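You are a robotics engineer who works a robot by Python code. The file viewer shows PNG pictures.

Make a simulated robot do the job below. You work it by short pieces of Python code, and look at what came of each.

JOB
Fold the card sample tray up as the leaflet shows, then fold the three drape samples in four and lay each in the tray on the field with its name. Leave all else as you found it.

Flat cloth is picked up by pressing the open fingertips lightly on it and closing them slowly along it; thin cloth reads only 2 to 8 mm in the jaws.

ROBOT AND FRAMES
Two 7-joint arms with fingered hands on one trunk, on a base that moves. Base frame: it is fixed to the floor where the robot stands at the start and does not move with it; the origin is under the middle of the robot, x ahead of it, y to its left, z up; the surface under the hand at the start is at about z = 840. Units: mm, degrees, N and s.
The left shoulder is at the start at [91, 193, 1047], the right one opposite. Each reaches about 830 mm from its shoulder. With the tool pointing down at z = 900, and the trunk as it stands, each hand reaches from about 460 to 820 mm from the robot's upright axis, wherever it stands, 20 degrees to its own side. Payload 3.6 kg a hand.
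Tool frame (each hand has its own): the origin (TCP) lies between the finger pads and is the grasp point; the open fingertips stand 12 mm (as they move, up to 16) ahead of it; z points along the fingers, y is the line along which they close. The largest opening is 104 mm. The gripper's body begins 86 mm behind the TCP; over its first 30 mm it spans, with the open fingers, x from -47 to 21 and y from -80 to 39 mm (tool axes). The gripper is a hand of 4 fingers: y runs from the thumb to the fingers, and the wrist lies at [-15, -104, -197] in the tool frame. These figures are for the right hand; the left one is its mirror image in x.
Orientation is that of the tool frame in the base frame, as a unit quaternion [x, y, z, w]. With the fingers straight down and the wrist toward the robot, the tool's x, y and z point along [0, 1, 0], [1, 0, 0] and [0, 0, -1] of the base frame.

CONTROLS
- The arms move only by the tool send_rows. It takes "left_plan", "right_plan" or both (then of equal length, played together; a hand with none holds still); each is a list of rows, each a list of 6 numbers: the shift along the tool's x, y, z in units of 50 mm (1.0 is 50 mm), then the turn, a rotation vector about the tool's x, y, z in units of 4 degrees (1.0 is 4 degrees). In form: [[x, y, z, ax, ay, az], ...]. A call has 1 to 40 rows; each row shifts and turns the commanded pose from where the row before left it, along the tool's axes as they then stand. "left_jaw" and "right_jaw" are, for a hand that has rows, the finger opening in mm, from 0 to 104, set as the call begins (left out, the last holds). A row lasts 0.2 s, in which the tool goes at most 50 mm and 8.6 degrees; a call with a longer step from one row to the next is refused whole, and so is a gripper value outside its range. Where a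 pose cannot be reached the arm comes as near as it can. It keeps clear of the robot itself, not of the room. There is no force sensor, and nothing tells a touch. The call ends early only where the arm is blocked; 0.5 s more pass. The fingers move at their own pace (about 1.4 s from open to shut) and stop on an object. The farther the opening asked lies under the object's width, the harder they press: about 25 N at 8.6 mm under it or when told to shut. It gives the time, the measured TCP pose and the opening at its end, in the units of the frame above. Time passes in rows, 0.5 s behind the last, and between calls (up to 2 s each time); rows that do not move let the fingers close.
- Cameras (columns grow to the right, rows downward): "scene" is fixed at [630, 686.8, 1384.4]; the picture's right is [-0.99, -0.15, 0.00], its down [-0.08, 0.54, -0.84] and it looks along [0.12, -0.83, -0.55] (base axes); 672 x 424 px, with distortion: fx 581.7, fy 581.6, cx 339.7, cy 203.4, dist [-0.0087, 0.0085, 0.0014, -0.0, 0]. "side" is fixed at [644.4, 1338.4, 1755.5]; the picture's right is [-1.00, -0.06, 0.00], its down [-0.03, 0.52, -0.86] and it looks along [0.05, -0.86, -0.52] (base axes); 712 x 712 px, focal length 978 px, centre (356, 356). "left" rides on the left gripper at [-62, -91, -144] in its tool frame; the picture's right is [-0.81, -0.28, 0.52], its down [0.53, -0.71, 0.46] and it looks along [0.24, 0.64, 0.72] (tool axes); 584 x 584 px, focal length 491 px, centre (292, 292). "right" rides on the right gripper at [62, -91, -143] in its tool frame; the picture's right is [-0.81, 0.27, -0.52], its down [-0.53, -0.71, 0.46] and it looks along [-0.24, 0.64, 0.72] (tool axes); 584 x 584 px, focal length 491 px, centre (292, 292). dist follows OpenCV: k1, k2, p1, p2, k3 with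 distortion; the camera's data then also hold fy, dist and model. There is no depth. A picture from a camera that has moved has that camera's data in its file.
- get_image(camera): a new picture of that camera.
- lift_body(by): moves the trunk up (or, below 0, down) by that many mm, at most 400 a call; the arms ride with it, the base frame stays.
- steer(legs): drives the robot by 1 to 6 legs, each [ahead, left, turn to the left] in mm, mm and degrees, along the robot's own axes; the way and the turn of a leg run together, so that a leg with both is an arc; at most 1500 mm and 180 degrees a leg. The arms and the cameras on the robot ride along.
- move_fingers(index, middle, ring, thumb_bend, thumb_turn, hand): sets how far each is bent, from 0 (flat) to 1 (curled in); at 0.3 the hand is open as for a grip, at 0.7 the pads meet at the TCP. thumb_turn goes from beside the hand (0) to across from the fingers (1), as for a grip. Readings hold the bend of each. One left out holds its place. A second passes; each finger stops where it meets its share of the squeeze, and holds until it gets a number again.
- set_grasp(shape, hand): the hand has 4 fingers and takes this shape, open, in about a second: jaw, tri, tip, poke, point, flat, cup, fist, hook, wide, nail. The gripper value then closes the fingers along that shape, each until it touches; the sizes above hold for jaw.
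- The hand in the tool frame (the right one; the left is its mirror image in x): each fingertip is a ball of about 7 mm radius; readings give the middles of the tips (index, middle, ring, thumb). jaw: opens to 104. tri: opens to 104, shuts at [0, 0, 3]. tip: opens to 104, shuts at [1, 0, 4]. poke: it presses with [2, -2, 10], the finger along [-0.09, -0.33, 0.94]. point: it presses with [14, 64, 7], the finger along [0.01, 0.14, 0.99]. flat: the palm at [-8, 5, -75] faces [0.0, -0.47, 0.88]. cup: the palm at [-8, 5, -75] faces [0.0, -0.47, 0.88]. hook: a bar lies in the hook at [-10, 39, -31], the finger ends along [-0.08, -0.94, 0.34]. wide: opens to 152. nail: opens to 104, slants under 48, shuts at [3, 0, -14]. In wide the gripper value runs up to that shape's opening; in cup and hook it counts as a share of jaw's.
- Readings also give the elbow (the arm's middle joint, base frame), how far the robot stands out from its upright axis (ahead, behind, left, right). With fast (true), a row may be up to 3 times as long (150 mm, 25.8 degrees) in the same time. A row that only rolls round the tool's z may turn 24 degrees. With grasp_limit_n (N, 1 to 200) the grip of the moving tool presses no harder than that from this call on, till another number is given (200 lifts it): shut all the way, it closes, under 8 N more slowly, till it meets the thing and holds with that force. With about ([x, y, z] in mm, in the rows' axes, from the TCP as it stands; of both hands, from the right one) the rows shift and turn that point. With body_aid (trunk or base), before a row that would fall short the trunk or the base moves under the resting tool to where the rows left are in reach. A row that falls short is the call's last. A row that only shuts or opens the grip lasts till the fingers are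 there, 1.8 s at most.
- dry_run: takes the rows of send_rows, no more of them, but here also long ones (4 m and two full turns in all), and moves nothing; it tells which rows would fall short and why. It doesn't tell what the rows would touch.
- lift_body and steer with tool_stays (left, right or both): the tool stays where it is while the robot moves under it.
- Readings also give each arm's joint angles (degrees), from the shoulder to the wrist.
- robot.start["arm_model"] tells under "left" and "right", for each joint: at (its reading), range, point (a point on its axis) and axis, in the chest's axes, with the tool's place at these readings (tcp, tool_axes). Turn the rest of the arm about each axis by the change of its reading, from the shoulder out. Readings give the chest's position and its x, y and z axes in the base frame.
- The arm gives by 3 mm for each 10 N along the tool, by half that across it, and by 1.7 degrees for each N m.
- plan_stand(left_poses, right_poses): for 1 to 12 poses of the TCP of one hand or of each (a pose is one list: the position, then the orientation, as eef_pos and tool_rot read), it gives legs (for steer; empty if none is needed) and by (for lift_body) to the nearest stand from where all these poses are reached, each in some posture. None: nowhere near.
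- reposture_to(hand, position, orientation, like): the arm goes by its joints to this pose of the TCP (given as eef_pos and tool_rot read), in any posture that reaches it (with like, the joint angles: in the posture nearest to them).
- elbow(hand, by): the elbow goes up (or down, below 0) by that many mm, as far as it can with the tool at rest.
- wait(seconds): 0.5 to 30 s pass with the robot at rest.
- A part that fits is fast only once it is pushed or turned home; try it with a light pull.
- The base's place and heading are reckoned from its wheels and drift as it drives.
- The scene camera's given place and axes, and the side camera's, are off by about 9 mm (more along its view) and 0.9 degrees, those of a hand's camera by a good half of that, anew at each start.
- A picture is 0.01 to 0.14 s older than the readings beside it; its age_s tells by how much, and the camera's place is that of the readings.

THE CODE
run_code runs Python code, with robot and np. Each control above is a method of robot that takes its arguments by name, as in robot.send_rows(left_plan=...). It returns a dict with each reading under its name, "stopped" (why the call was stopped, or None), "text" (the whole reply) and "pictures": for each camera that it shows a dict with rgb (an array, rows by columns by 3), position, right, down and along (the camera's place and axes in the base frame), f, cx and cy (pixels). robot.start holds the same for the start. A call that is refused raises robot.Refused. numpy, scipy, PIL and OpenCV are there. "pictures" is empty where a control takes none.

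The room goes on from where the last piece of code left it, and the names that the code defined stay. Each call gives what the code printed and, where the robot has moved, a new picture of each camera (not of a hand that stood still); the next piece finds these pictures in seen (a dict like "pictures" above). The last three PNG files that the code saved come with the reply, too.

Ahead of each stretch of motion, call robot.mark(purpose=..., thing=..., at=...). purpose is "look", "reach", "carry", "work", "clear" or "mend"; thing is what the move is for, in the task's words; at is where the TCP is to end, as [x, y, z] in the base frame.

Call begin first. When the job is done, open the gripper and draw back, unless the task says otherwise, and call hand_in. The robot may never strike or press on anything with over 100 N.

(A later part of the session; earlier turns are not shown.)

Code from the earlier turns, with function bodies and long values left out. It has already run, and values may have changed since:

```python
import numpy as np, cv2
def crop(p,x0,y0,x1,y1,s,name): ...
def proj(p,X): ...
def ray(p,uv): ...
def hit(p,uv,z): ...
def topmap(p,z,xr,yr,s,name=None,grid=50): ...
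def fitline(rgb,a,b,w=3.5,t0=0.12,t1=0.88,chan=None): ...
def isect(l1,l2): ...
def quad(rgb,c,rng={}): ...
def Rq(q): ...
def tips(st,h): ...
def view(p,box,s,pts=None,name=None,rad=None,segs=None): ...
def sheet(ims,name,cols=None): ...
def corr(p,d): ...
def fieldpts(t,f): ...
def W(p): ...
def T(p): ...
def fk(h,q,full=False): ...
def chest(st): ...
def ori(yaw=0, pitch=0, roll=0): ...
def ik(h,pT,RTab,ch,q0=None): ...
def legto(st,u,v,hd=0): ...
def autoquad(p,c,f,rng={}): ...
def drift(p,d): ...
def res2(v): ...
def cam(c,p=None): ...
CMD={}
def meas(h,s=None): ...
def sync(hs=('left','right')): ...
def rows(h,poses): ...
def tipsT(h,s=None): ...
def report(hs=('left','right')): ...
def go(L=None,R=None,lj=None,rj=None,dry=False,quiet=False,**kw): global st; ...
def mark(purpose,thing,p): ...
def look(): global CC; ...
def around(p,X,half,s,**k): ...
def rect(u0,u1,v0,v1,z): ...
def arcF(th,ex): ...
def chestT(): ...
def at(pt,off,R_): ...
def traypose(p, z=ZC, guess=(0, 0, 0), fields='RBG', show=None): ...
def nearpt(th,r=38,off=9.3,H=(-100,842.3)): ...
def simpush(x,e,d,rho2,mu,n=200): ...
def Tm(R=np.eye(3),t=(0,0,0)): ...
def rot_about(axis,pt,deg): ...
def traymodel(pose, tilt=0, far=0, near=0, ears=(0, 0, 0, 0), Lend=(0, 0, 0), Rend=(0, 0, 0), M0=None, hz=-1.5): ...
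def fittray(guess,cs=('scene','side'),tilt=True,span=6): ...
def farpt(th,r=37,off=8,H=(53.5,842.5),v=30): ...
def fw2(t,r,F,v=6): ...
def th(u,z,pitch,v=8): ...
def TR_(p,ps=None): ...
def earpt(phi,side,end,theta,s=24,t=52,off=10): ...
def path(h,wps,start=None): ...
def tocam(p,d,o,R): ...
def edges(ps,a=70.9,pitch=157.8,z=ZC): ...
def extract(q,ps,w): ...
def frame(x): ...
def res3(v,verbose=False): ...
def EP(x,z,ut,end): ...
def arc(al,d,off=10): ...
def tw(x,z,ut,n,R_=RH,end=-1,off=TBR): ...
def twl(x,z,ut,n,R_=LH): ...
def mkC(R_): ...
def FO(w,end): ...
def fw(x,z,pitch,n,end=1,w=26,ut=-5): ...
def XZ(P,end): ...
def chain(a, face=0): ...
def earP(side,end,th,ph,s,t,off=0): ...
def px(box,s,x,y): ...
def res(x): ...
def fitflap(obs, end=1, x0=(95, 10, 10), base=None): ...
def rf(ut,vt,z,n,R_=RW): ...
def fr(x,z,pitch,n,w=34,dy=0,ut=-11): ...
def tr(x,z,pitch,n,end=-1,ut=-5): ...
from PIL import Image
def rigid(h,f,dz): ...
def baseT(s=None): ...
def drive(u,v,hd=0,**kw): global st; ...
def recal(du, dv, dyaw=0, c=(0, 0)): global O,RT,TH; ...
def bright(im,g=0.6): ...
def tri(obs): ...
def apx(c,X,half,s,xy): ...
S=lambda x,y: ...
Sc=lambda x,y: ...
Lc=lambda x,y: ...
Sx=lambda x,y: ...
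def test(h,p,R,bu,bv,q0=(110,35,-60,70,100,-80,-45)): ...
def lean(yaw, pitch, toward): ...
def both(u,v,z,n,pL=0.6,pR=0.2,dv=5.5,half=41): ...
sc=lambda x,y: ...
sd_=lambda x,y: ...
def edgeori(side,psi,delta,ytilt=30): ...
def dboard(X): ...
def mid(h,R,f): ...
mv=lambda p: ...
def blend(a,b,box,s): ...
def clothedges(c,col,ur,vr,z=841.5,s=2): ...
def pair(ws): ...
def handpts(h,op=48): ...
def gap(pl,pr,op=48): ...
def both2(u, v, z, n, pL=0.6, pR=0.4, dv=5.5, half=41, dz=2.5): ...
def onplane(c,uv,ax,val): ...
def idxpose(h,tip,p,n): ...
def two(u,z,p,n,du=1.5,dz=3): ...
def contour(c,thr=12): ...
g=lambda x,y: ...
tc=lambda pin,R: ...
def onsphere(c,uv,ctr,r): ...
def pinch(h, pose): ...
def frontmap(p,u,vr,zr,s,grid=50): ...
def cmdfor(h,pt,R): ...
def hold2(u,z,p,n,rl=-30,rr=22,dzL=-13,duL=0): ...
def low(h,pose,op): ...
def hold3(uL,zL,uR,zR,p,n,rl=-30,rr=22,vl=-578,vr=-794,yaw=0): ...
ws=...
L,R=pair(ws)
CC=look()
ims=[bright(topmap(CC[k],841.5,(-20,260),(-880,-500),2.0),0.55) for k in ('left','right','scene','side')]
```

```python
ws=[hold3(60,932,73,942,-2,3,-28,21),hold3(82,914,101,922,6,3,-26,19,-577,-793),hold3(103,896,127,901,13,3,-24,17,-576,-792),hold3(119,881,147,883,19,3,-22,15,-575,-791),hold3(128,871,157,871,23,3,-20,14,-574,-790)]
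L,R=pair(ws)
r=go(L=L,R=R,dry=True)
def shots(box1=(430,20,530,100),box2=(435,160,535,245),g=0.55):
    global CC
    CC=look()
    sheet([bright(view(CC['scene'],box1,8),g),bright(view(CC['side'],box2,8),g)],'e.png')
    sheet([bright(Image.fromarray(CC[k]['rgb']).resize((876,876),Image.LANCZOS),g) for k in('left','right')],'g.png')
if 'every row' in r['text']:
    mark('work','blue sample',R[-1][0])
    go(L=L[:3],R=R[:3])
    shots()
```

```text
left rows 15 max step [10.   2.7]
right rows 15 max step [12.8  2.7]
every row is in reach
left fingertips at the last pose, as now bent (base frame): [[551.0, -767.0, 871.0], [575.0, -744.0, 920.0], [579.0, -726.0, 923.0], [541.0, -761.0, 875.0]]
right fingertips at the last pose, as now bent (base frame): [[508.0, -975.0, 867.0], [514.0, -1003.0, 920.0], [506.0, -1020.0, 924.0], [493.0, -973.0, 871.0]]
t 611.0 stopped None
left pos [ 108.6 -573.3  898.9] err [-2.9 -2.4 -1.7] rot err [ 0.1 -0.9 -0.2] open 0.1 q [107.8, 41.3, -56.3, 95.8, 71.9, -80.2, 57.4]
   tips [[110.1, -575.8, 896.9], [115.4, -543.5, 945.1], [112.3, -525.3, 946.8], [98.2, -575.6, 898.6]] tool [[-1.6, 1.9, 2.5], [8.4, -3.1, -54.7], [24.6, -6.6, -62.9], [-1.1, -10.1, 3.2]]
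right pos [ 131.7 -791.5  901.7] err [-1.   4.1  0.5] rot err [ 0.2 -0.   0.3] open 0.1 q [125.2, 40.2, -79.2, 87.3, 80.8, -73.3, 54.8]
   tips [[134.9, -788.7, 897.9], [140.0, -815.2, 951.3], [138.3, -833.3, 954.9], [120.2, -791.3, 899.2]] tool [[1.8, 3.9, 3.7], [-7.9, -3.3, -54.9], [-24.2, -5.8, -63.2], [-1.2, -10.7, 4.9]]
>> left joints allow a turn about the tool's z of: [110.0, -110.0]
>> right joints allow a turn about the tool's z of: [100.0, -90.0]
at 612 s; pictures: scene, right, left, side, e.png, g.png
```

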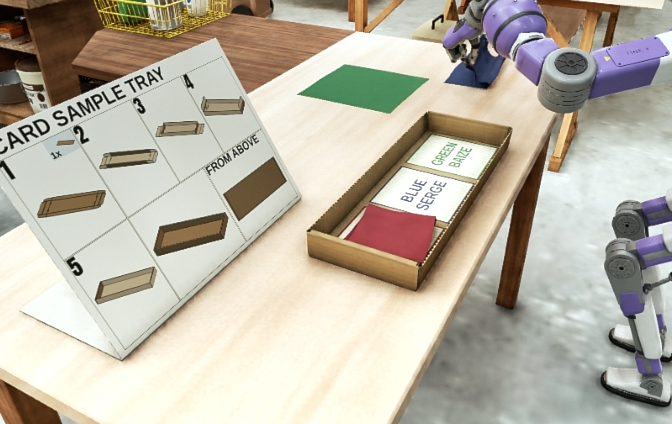

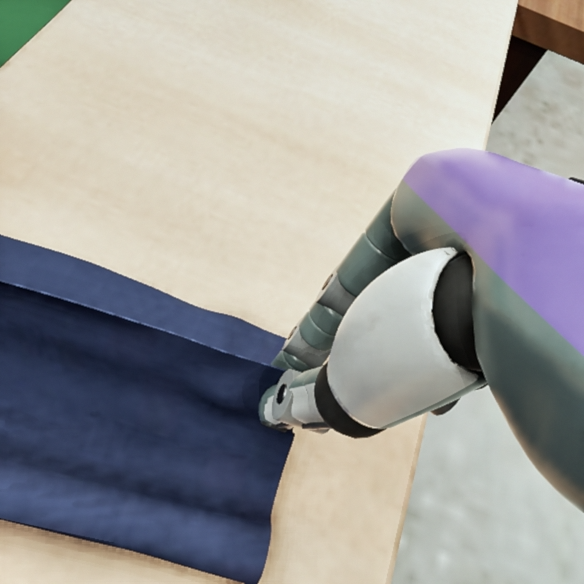

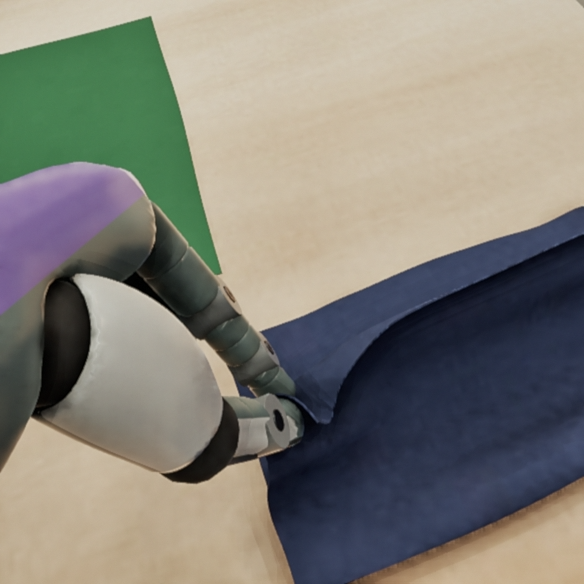

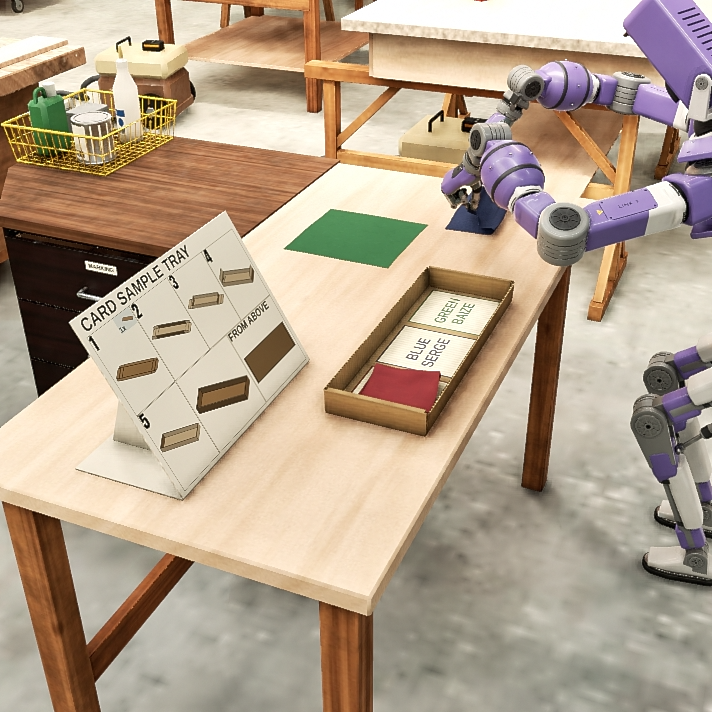

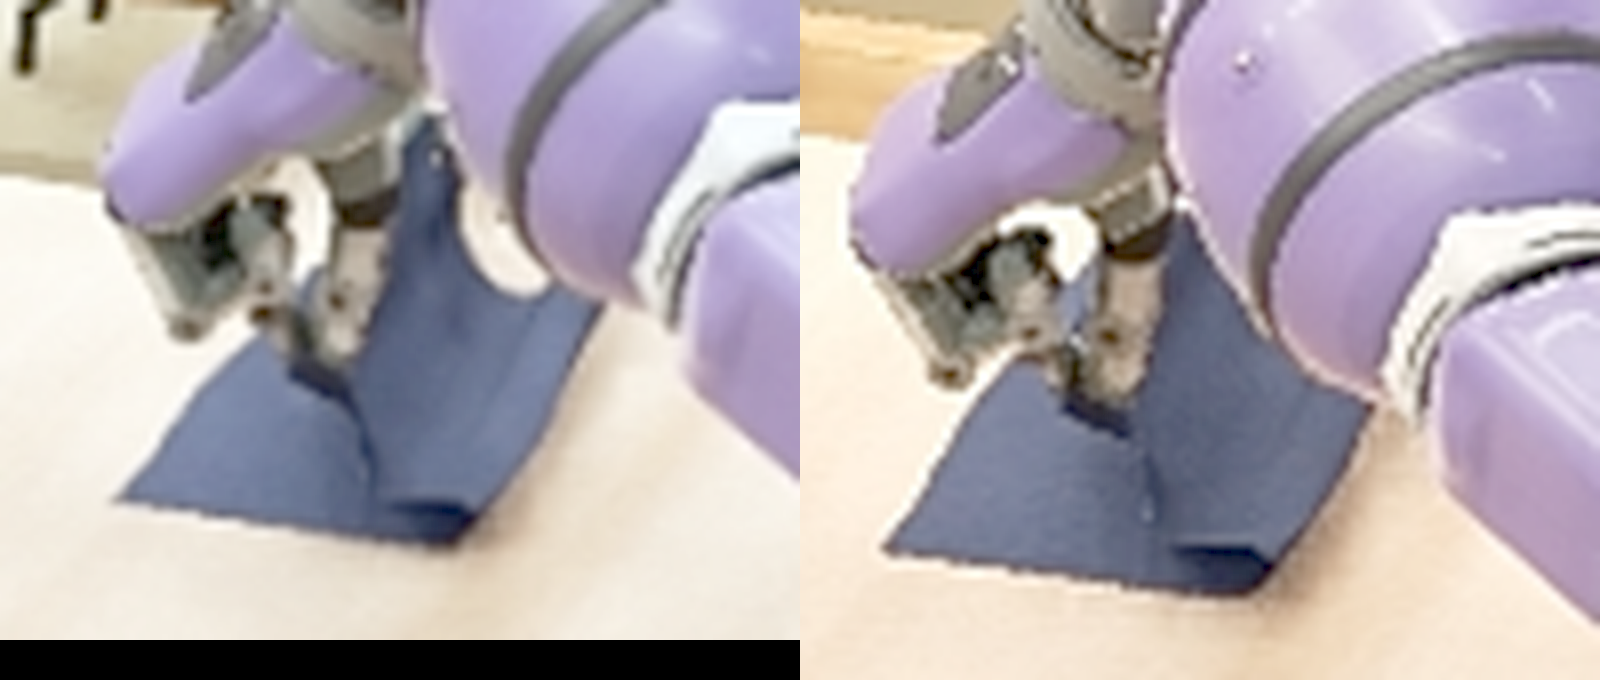

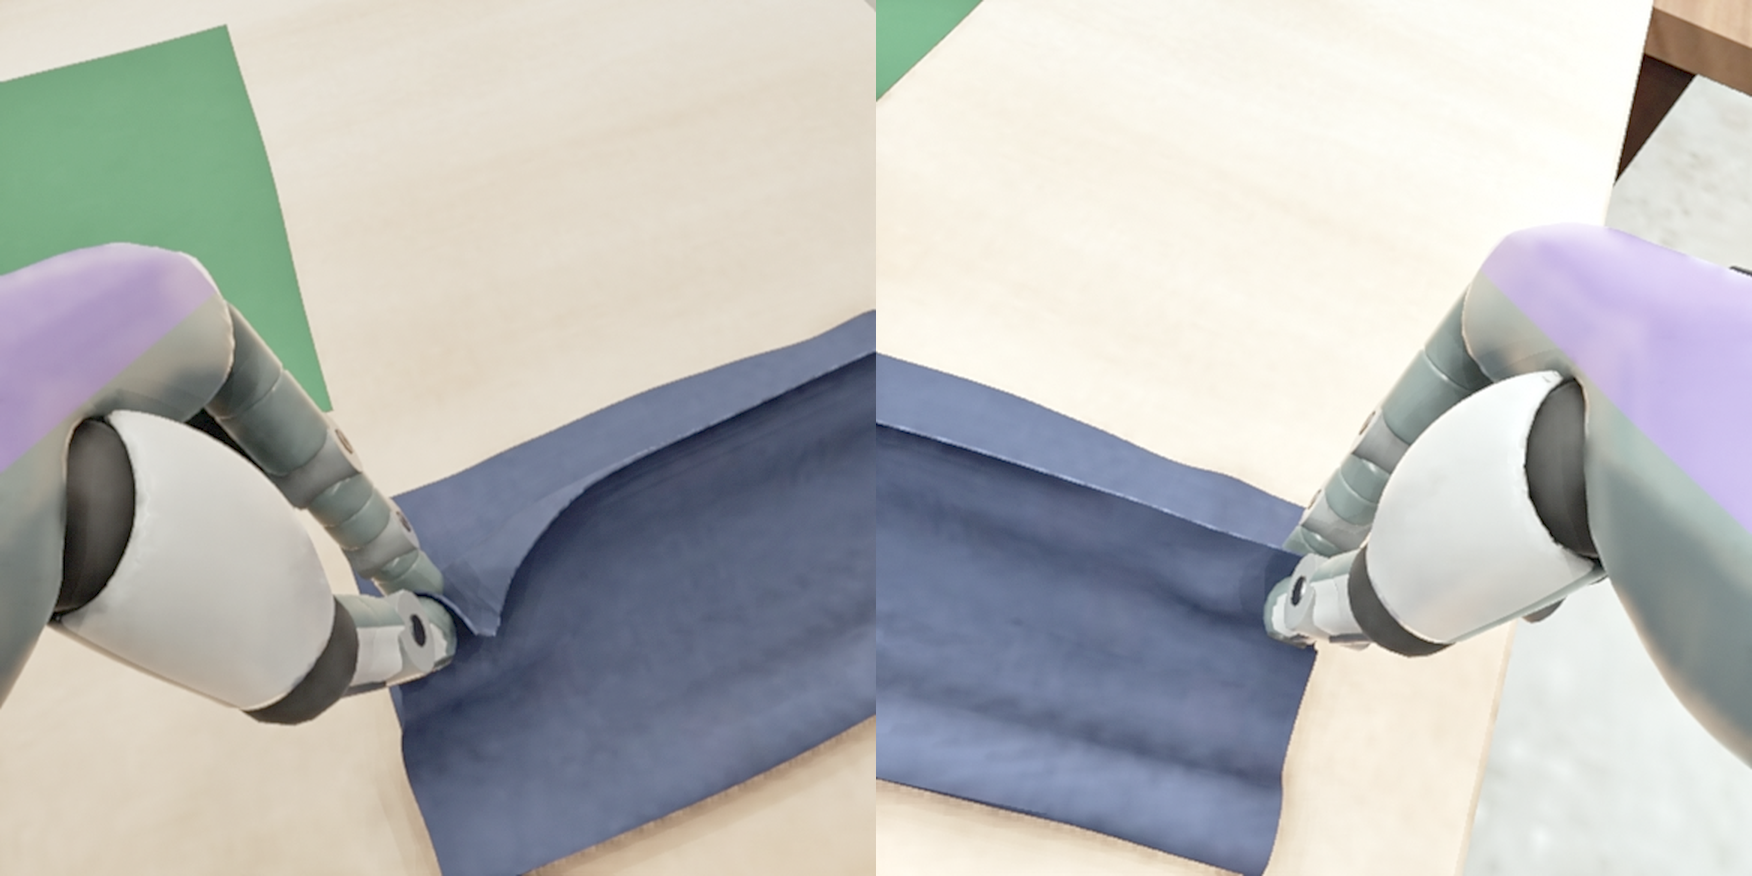

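```python
ims=[bright(topmap(CC[k],841.5,(0,220),(-850,-520),2.4),0.55) for k in ('left','right','scene','side')]
sheet(ims,'e.png',2)
S=lambda x,y:(430+x/8-.5,20+y/8-.5); D_=lambda x,y:(435+(x-800)/8-.5,160+y/8-.5)
for n,a,b in (('far left',(115,498),(883,547)),('loop bottom',(452,545),(1250,595)),('loop top',(470,508),(1268,553))):
    print(n,onplane('scene',S(*a),1,-563),onplane('side',D_(*b),1,-563))
# top edge of the held sheet: intersect the two hand cameras' sight planes
def edgepts(c,pts): return [ray(CC[c],np.array(p,float)) for p in pts]
r1,r2=edgepts('right',[(0,283),(275,368)]); nR=np.cross(r1,r2); oR=CC['right']['position']
for p in [(330,422),(345,372),(385,325),(440,297),(510,267),(583,235)]:
    d=ray(CC['left'],np.array(p,float)); o=CC['left']['position']; t=((oR-o)@nR)/(d@nR); print(p,(o+t*d).round(0))
```

```text
far left [ 154.6 -563.   840.9] [ 153.9 -563.   841.9]
loop bottom [  46.  -563.   844.5] [  45.7 -563.   845.5]
loop top [  42.  -563.   857.2] [  41.4 -563.   859. ]
(330, 422) [  38. -577. 1136.]
(345, 372) [ -44. -541. 1381.]
(385, 325) [ 126. -628.  880.]
(440, 297) [ 115. -640.  918.]
(510, 267) [ 117. -667.  918.]
(583, 235) [ 117. -692.  924.]
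at 612 s; pictures: e.png
```

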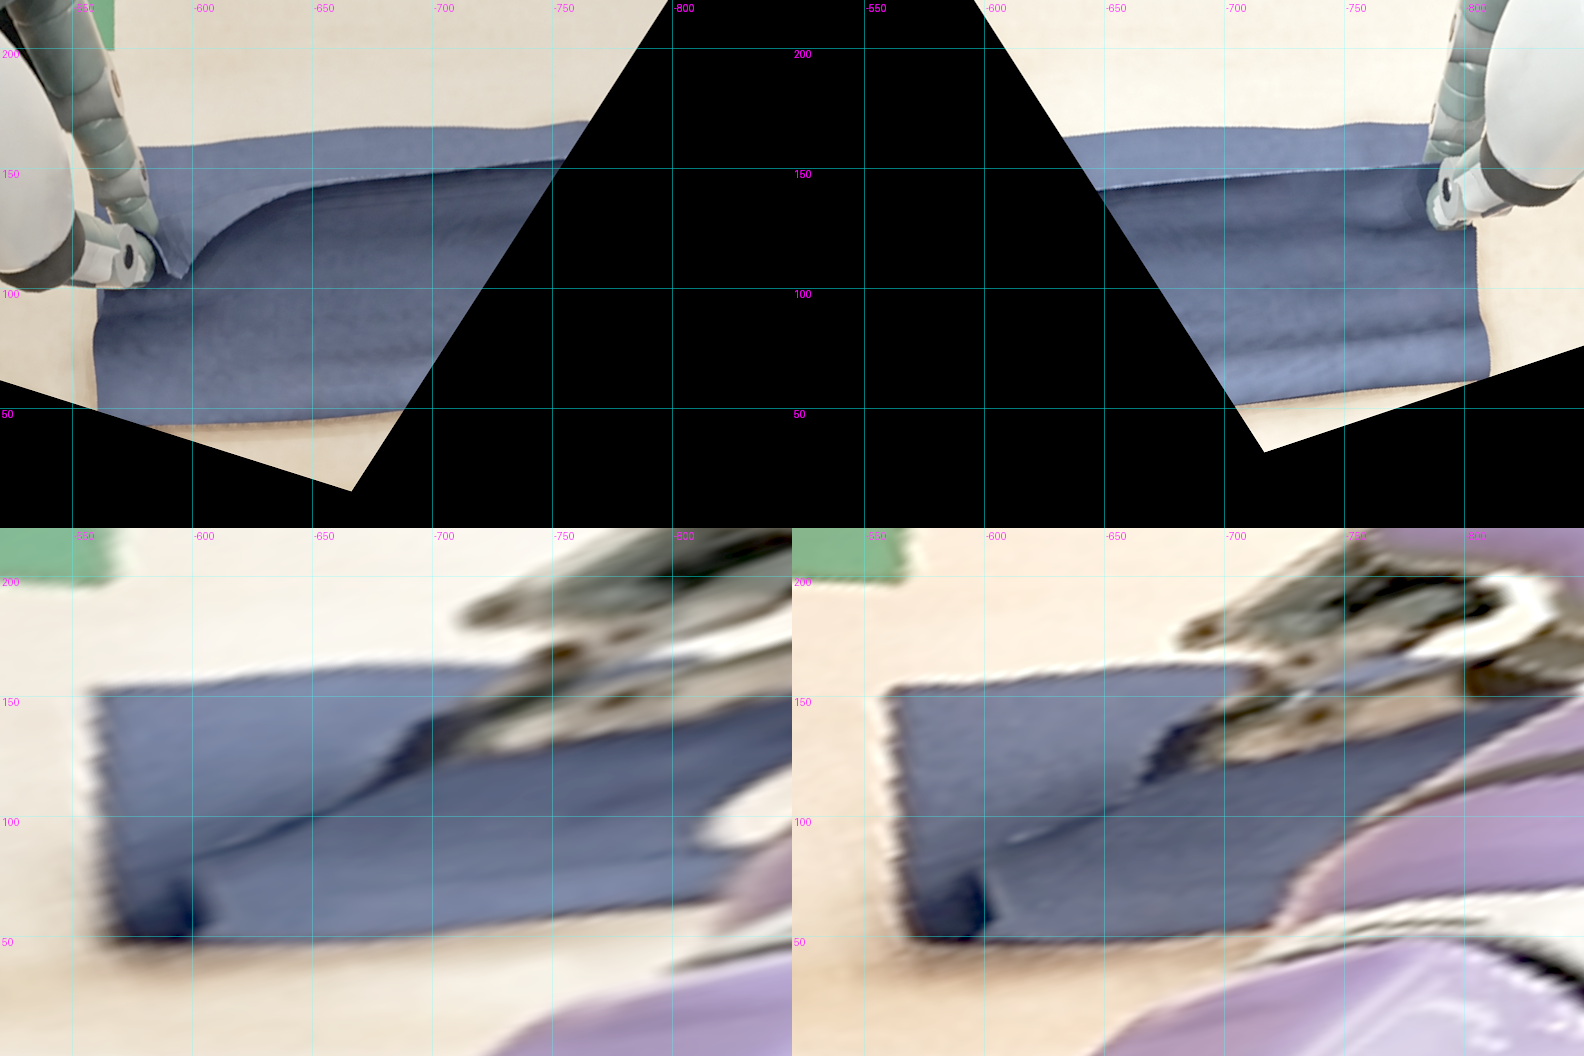

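```python
for pe in (33,28,23):
    ws=[hold3(120,882,148,884,13+(pe-13)*0.55,3,-22,15,-575,-792),hold3(131,871,160,872,pe,3,-20,14,-574,-791)]
    L,R=pair(ws)
    r=go(L=L,R=R,dry=True)
    if 'every row' in r['text']: break
print(pe)
for op in (0,24): print(op,low('left',L[-1][:2],op),low('right',R[-1][:2],op))
if 'every row' in r['text']:
    go(L=L,R=R)
    shots()
```

```text
left rows 6 max step [8.5 3.7]
right rows 6 max step [10.6  3.7]
every row is in reach
left fingertips at the last pose, as now bent (base frame): [[553.0, -768.0, 870.0], [585.0, -748.0, 916.0], [590.0, -730.0, 919.0], [544.0, -762.0, 876.0]]
right fingertips at the last pose, as now bent (base frame): [[510.0, -977.0, 867.0], [524.0, -1008.0, 916.0], [517.0, -1025.0, 921.0], [496.0, -975.0, 873.0]]
33
0 (858.3, array([-0.,  7.,  4.,  9.])) (854.7, array([0., 7., 4., 9.]))
24 (851.8, array([-0., 19.,  4.,  9.])) (848.2, array([ 0., 19.,  4.,  9.]))
t 613.3 stopped None
left pos [ 134.4 -572.4  872.7] err [-5.5 -3.3 -1.6] rot err [-0.  -0.8 -0.1] open 0.1 q [114.8, 25.7, -60.2, 61.7, 79.3, -93.1, 43.1]
   tips [[135.1, -574.7, 870.2], [157.7, -545.8, 915.4], [155.9, -527.8, 919.1], [124.5, -574.5, 875.9]] tool [[-1.6, 1.9, 2.5], [8.4, -3.1, -54.7], [24.6, -6.6, -62.9], [-1.1, -10.1, 3.2]]
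right pos [ 165.4 -788.5  870.7] err [-0.9  5.9 -0.1] rot err [ 0.5 -0.4  0.3] open 0.1 q [125.7, 18.2, -79.8, 42.4, 91.1, -87.8, 32.1]
   tips [[166.9, -785.8, 866.0], [190.4, -809.7, 915.5], [190.6, -827.6, 920.2], [153.6, -788.5, 872.2]] tool [[1.8, 3.9, 3.7], [-7.9, -3.3, -54.9], [-24.2, -5.8, -63.2], [-1.2, -10.7, 4.9]]
>> left joints allow a turn about the tool's z of: [60.0, -50.0]
>> right joints allow a turn about the tool's z of: [30.0, -40.0]
at 616 s; pictures: scene, right, left, side, e.png, g.png
```

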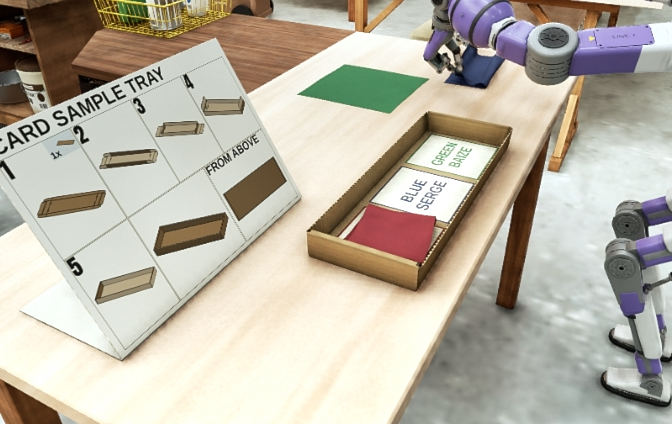

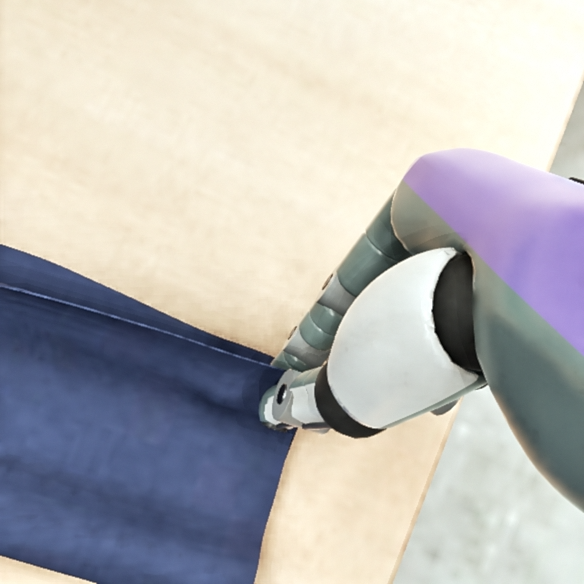

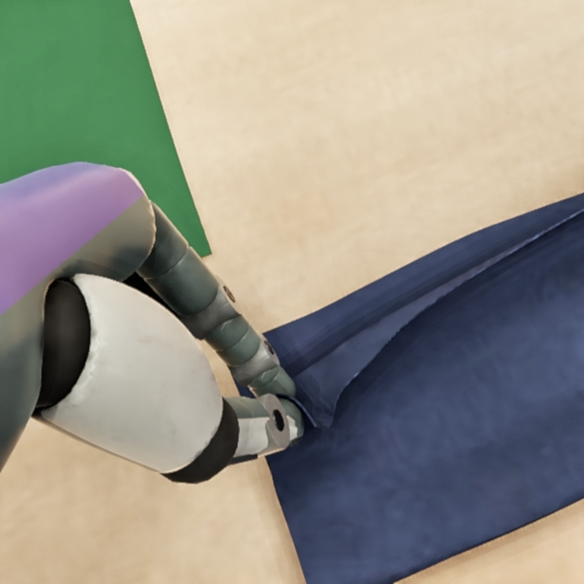

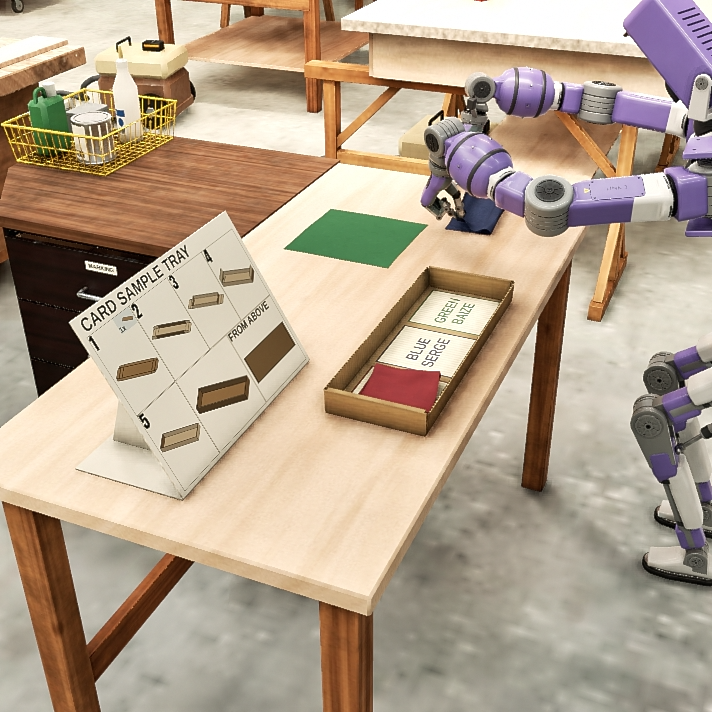

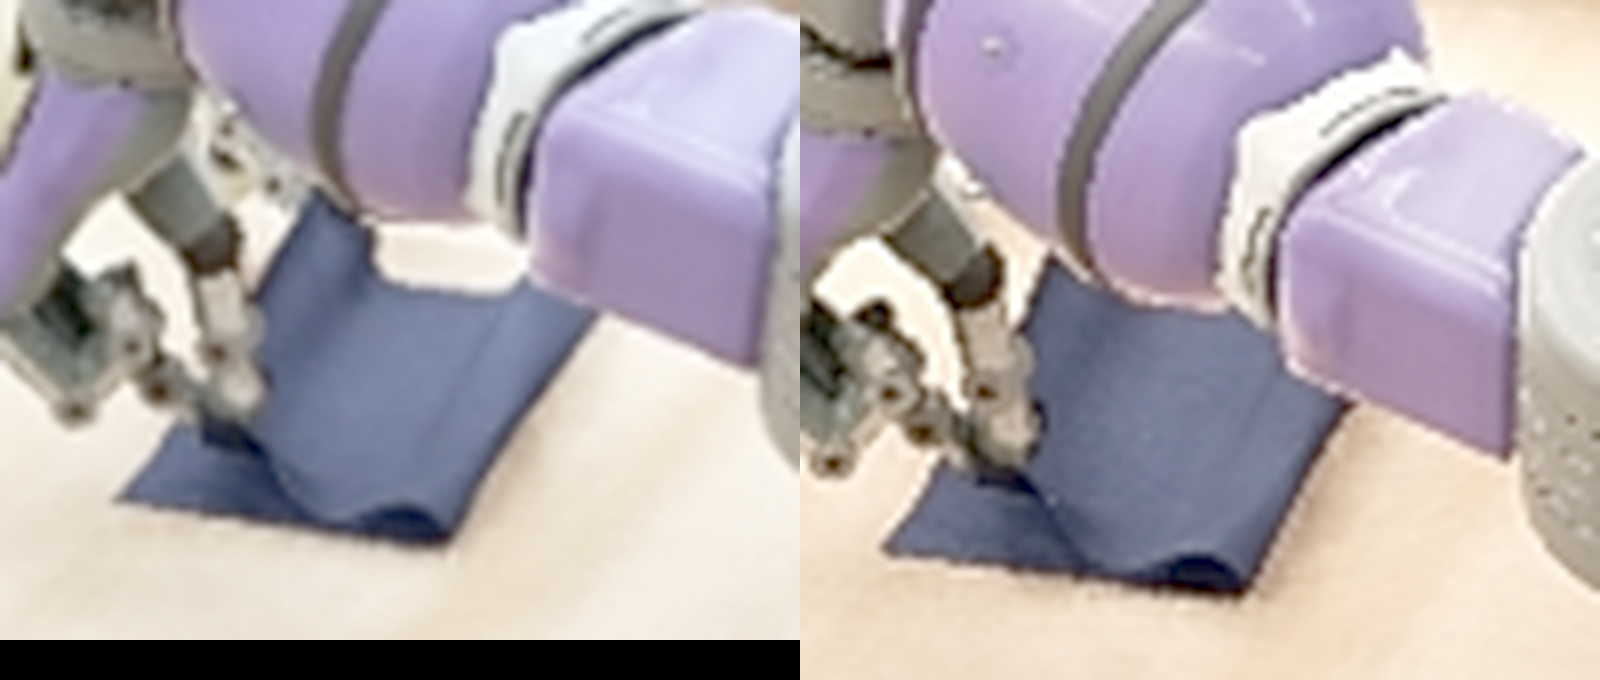

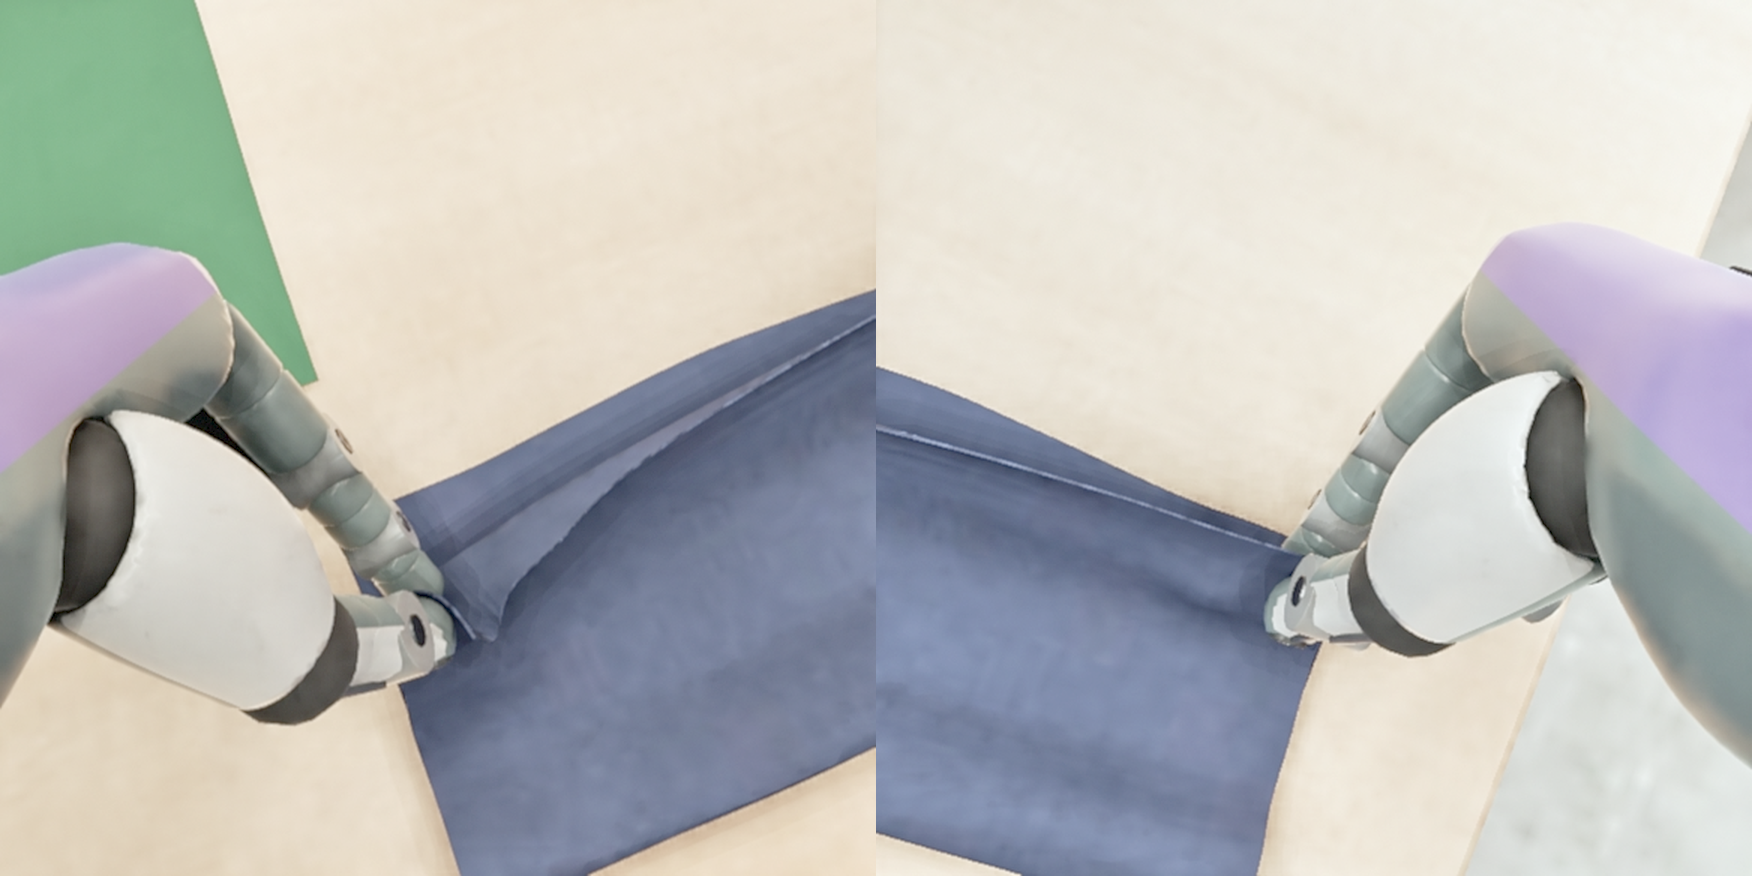

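```python
L=[(CMD['left'][0]+[11,0,-1],ori(0,26,-18),3)]; R=[(CMD['right'][0]+[11,0,-1],ori(0,26,13),3)]
print(low('left',L[0][:2],28),low('right',R[0][:2],28))
r=go(L=L,R=R,dry=True)
if 'every row' in r['text']:
    mark('clear','blue sample',R[-1][0])
    go(L=L,R=R,lj=28,rj=28)
    shots()
```

```text
(851.7, array([-0., 21.,  4.,  9.])) (848.1, array([ 0., 21.,  4.,  9.]))
left rows 3 max step [4.3 2.4]
right rows 3 max step [4.3 2.4]
every row is in reach
left fingertips at the last pose, as now bent (base frame): [[564.0, -771.0, 869.0], [590.0, -752.0, 918.0], [595.0, -734.0, 922.0], [554.0, -766.0, 874.0]]
right fingertips at the last pose, as now bent (base frame): [[521.0, -981.0, 866.0], [529.0, -1009.0, 918.0], [522.0, -1026.0, 923.0], [506.0, -979.0, 871.0]]
t 621.2 stopped None
left pos [ 147.  -571.3  872. ] err [-4.  -2.2 -1.3] rot err [-0.  -0.7 -0.2] open 29.9 q [114.8, 27.6, -62.2, 66.5, 76.6, -88.0, 43.5]
   tips [[164.8, -572.5, 859.1], [162.7, -548.2, 911.9], [160.6, -530.1, 914.0], [125.5, -572.7, 879.2]] tool [[0.2, 21.6, 4.2], [8.8, -3.0, -47.8], [25.7, -5.8, -54.3], [-0.6, -22.5, 3.0]]
right pos [ 175.3 -790.5  871.2] err [-1.9  3.9  1.4] rot err [0.5 0.2 0.4] open 25.9 q [125.2, 21.8, -80.1, 50.5, 87.7, -82.2, 35.0]
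   tips [[192.3, -789.3, 858.1], [191.5, -809.1, 911.7], [190.3, -827.3, 917.5], [154.1, -789.8, 878.7]] tool [[0.0, 21.0, 4.4], [-8.1, -3.6, -46.6], [-24.7, -7.4, -55.3], [0.3, -22.4, 2.8]]
>> left joints allow a turn about the tool's z of: [70.0, -60.0]
>> right joints allow a turn about the tool's z of: [40.0, -40.0]
at 621 s; pictures: scene, right, left, side, e.png, g.png
```

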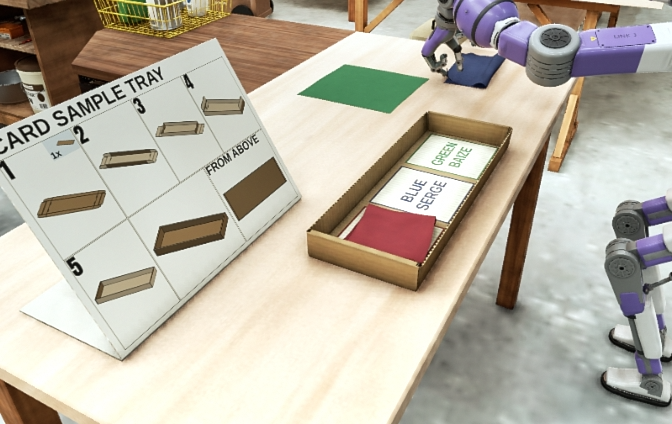

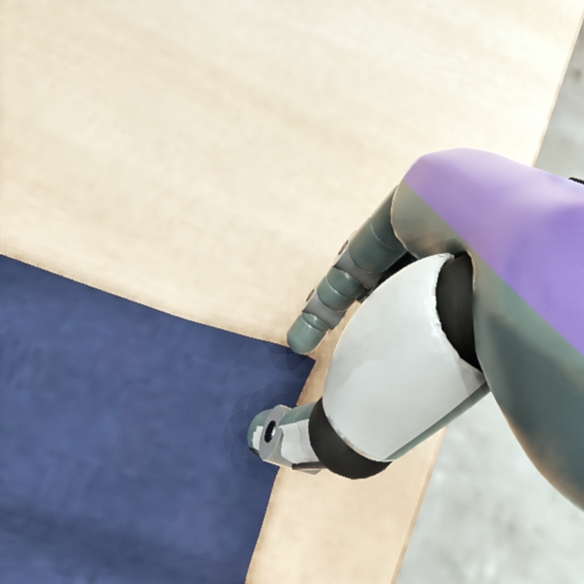

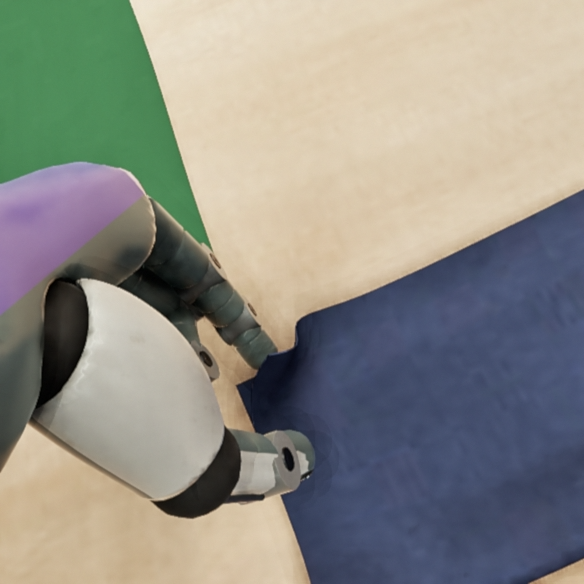

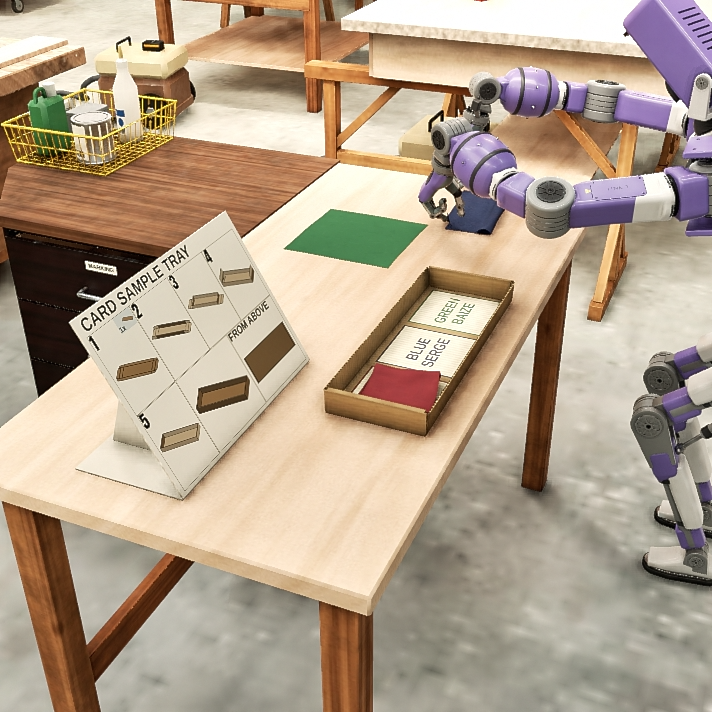

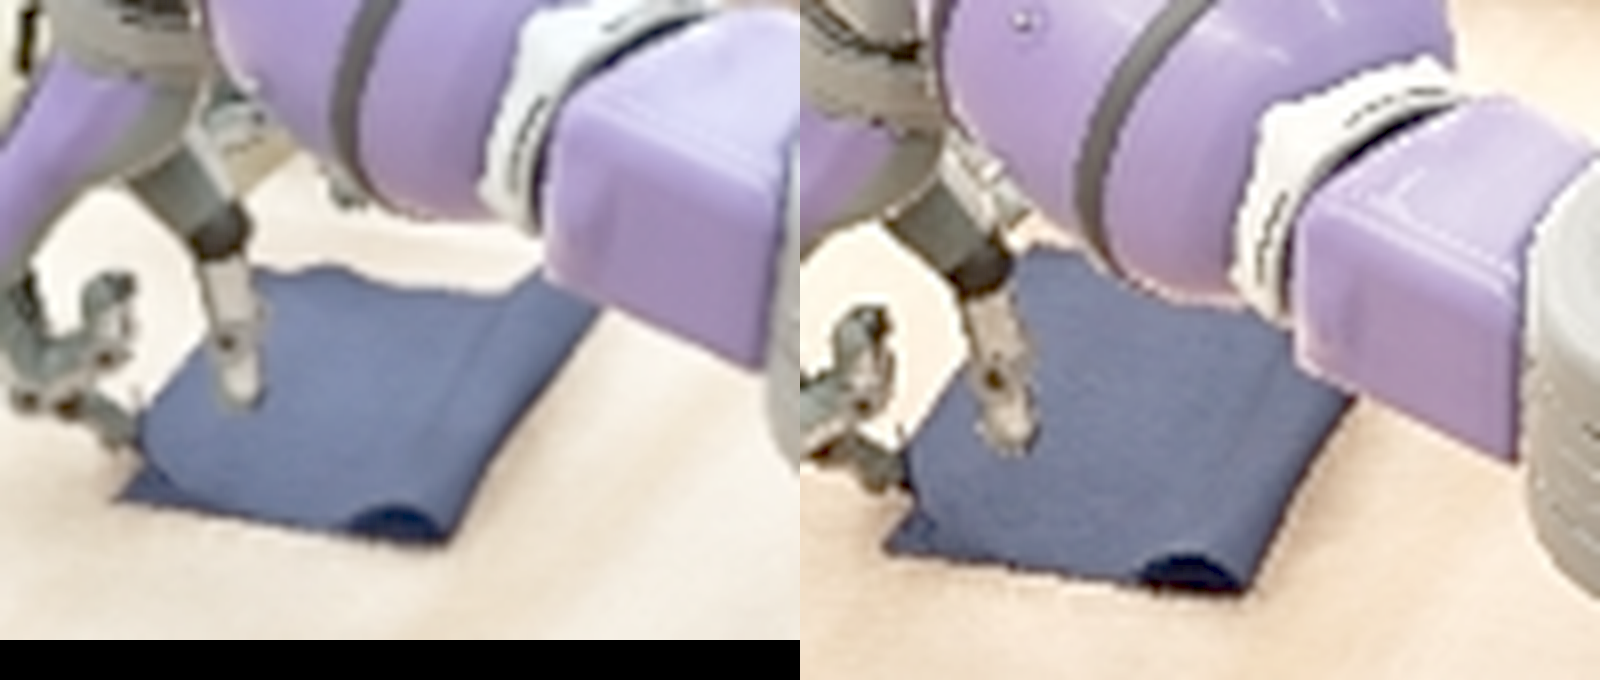

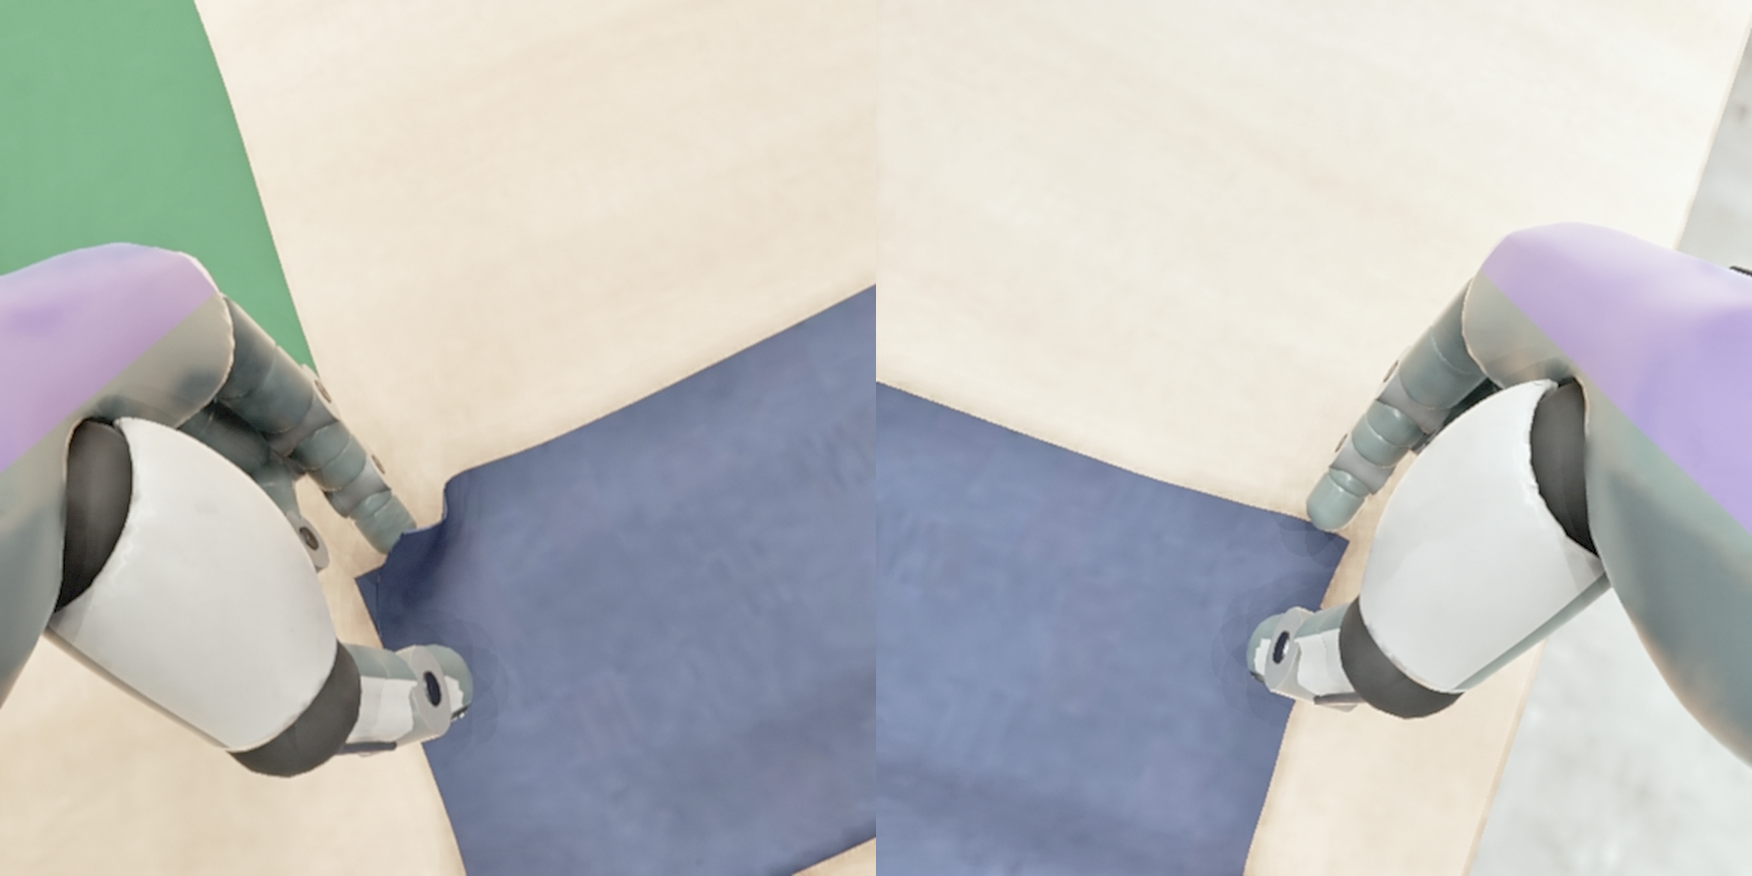

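```python
ims=[bright(topmap(CC[k],844,(0,220),(-850,-520),2.4),0.55) for k in ('left','right','scene','side')]
sheet(ims,'e.png',2)
```

```text
at 621 s; pictures: e.png
```

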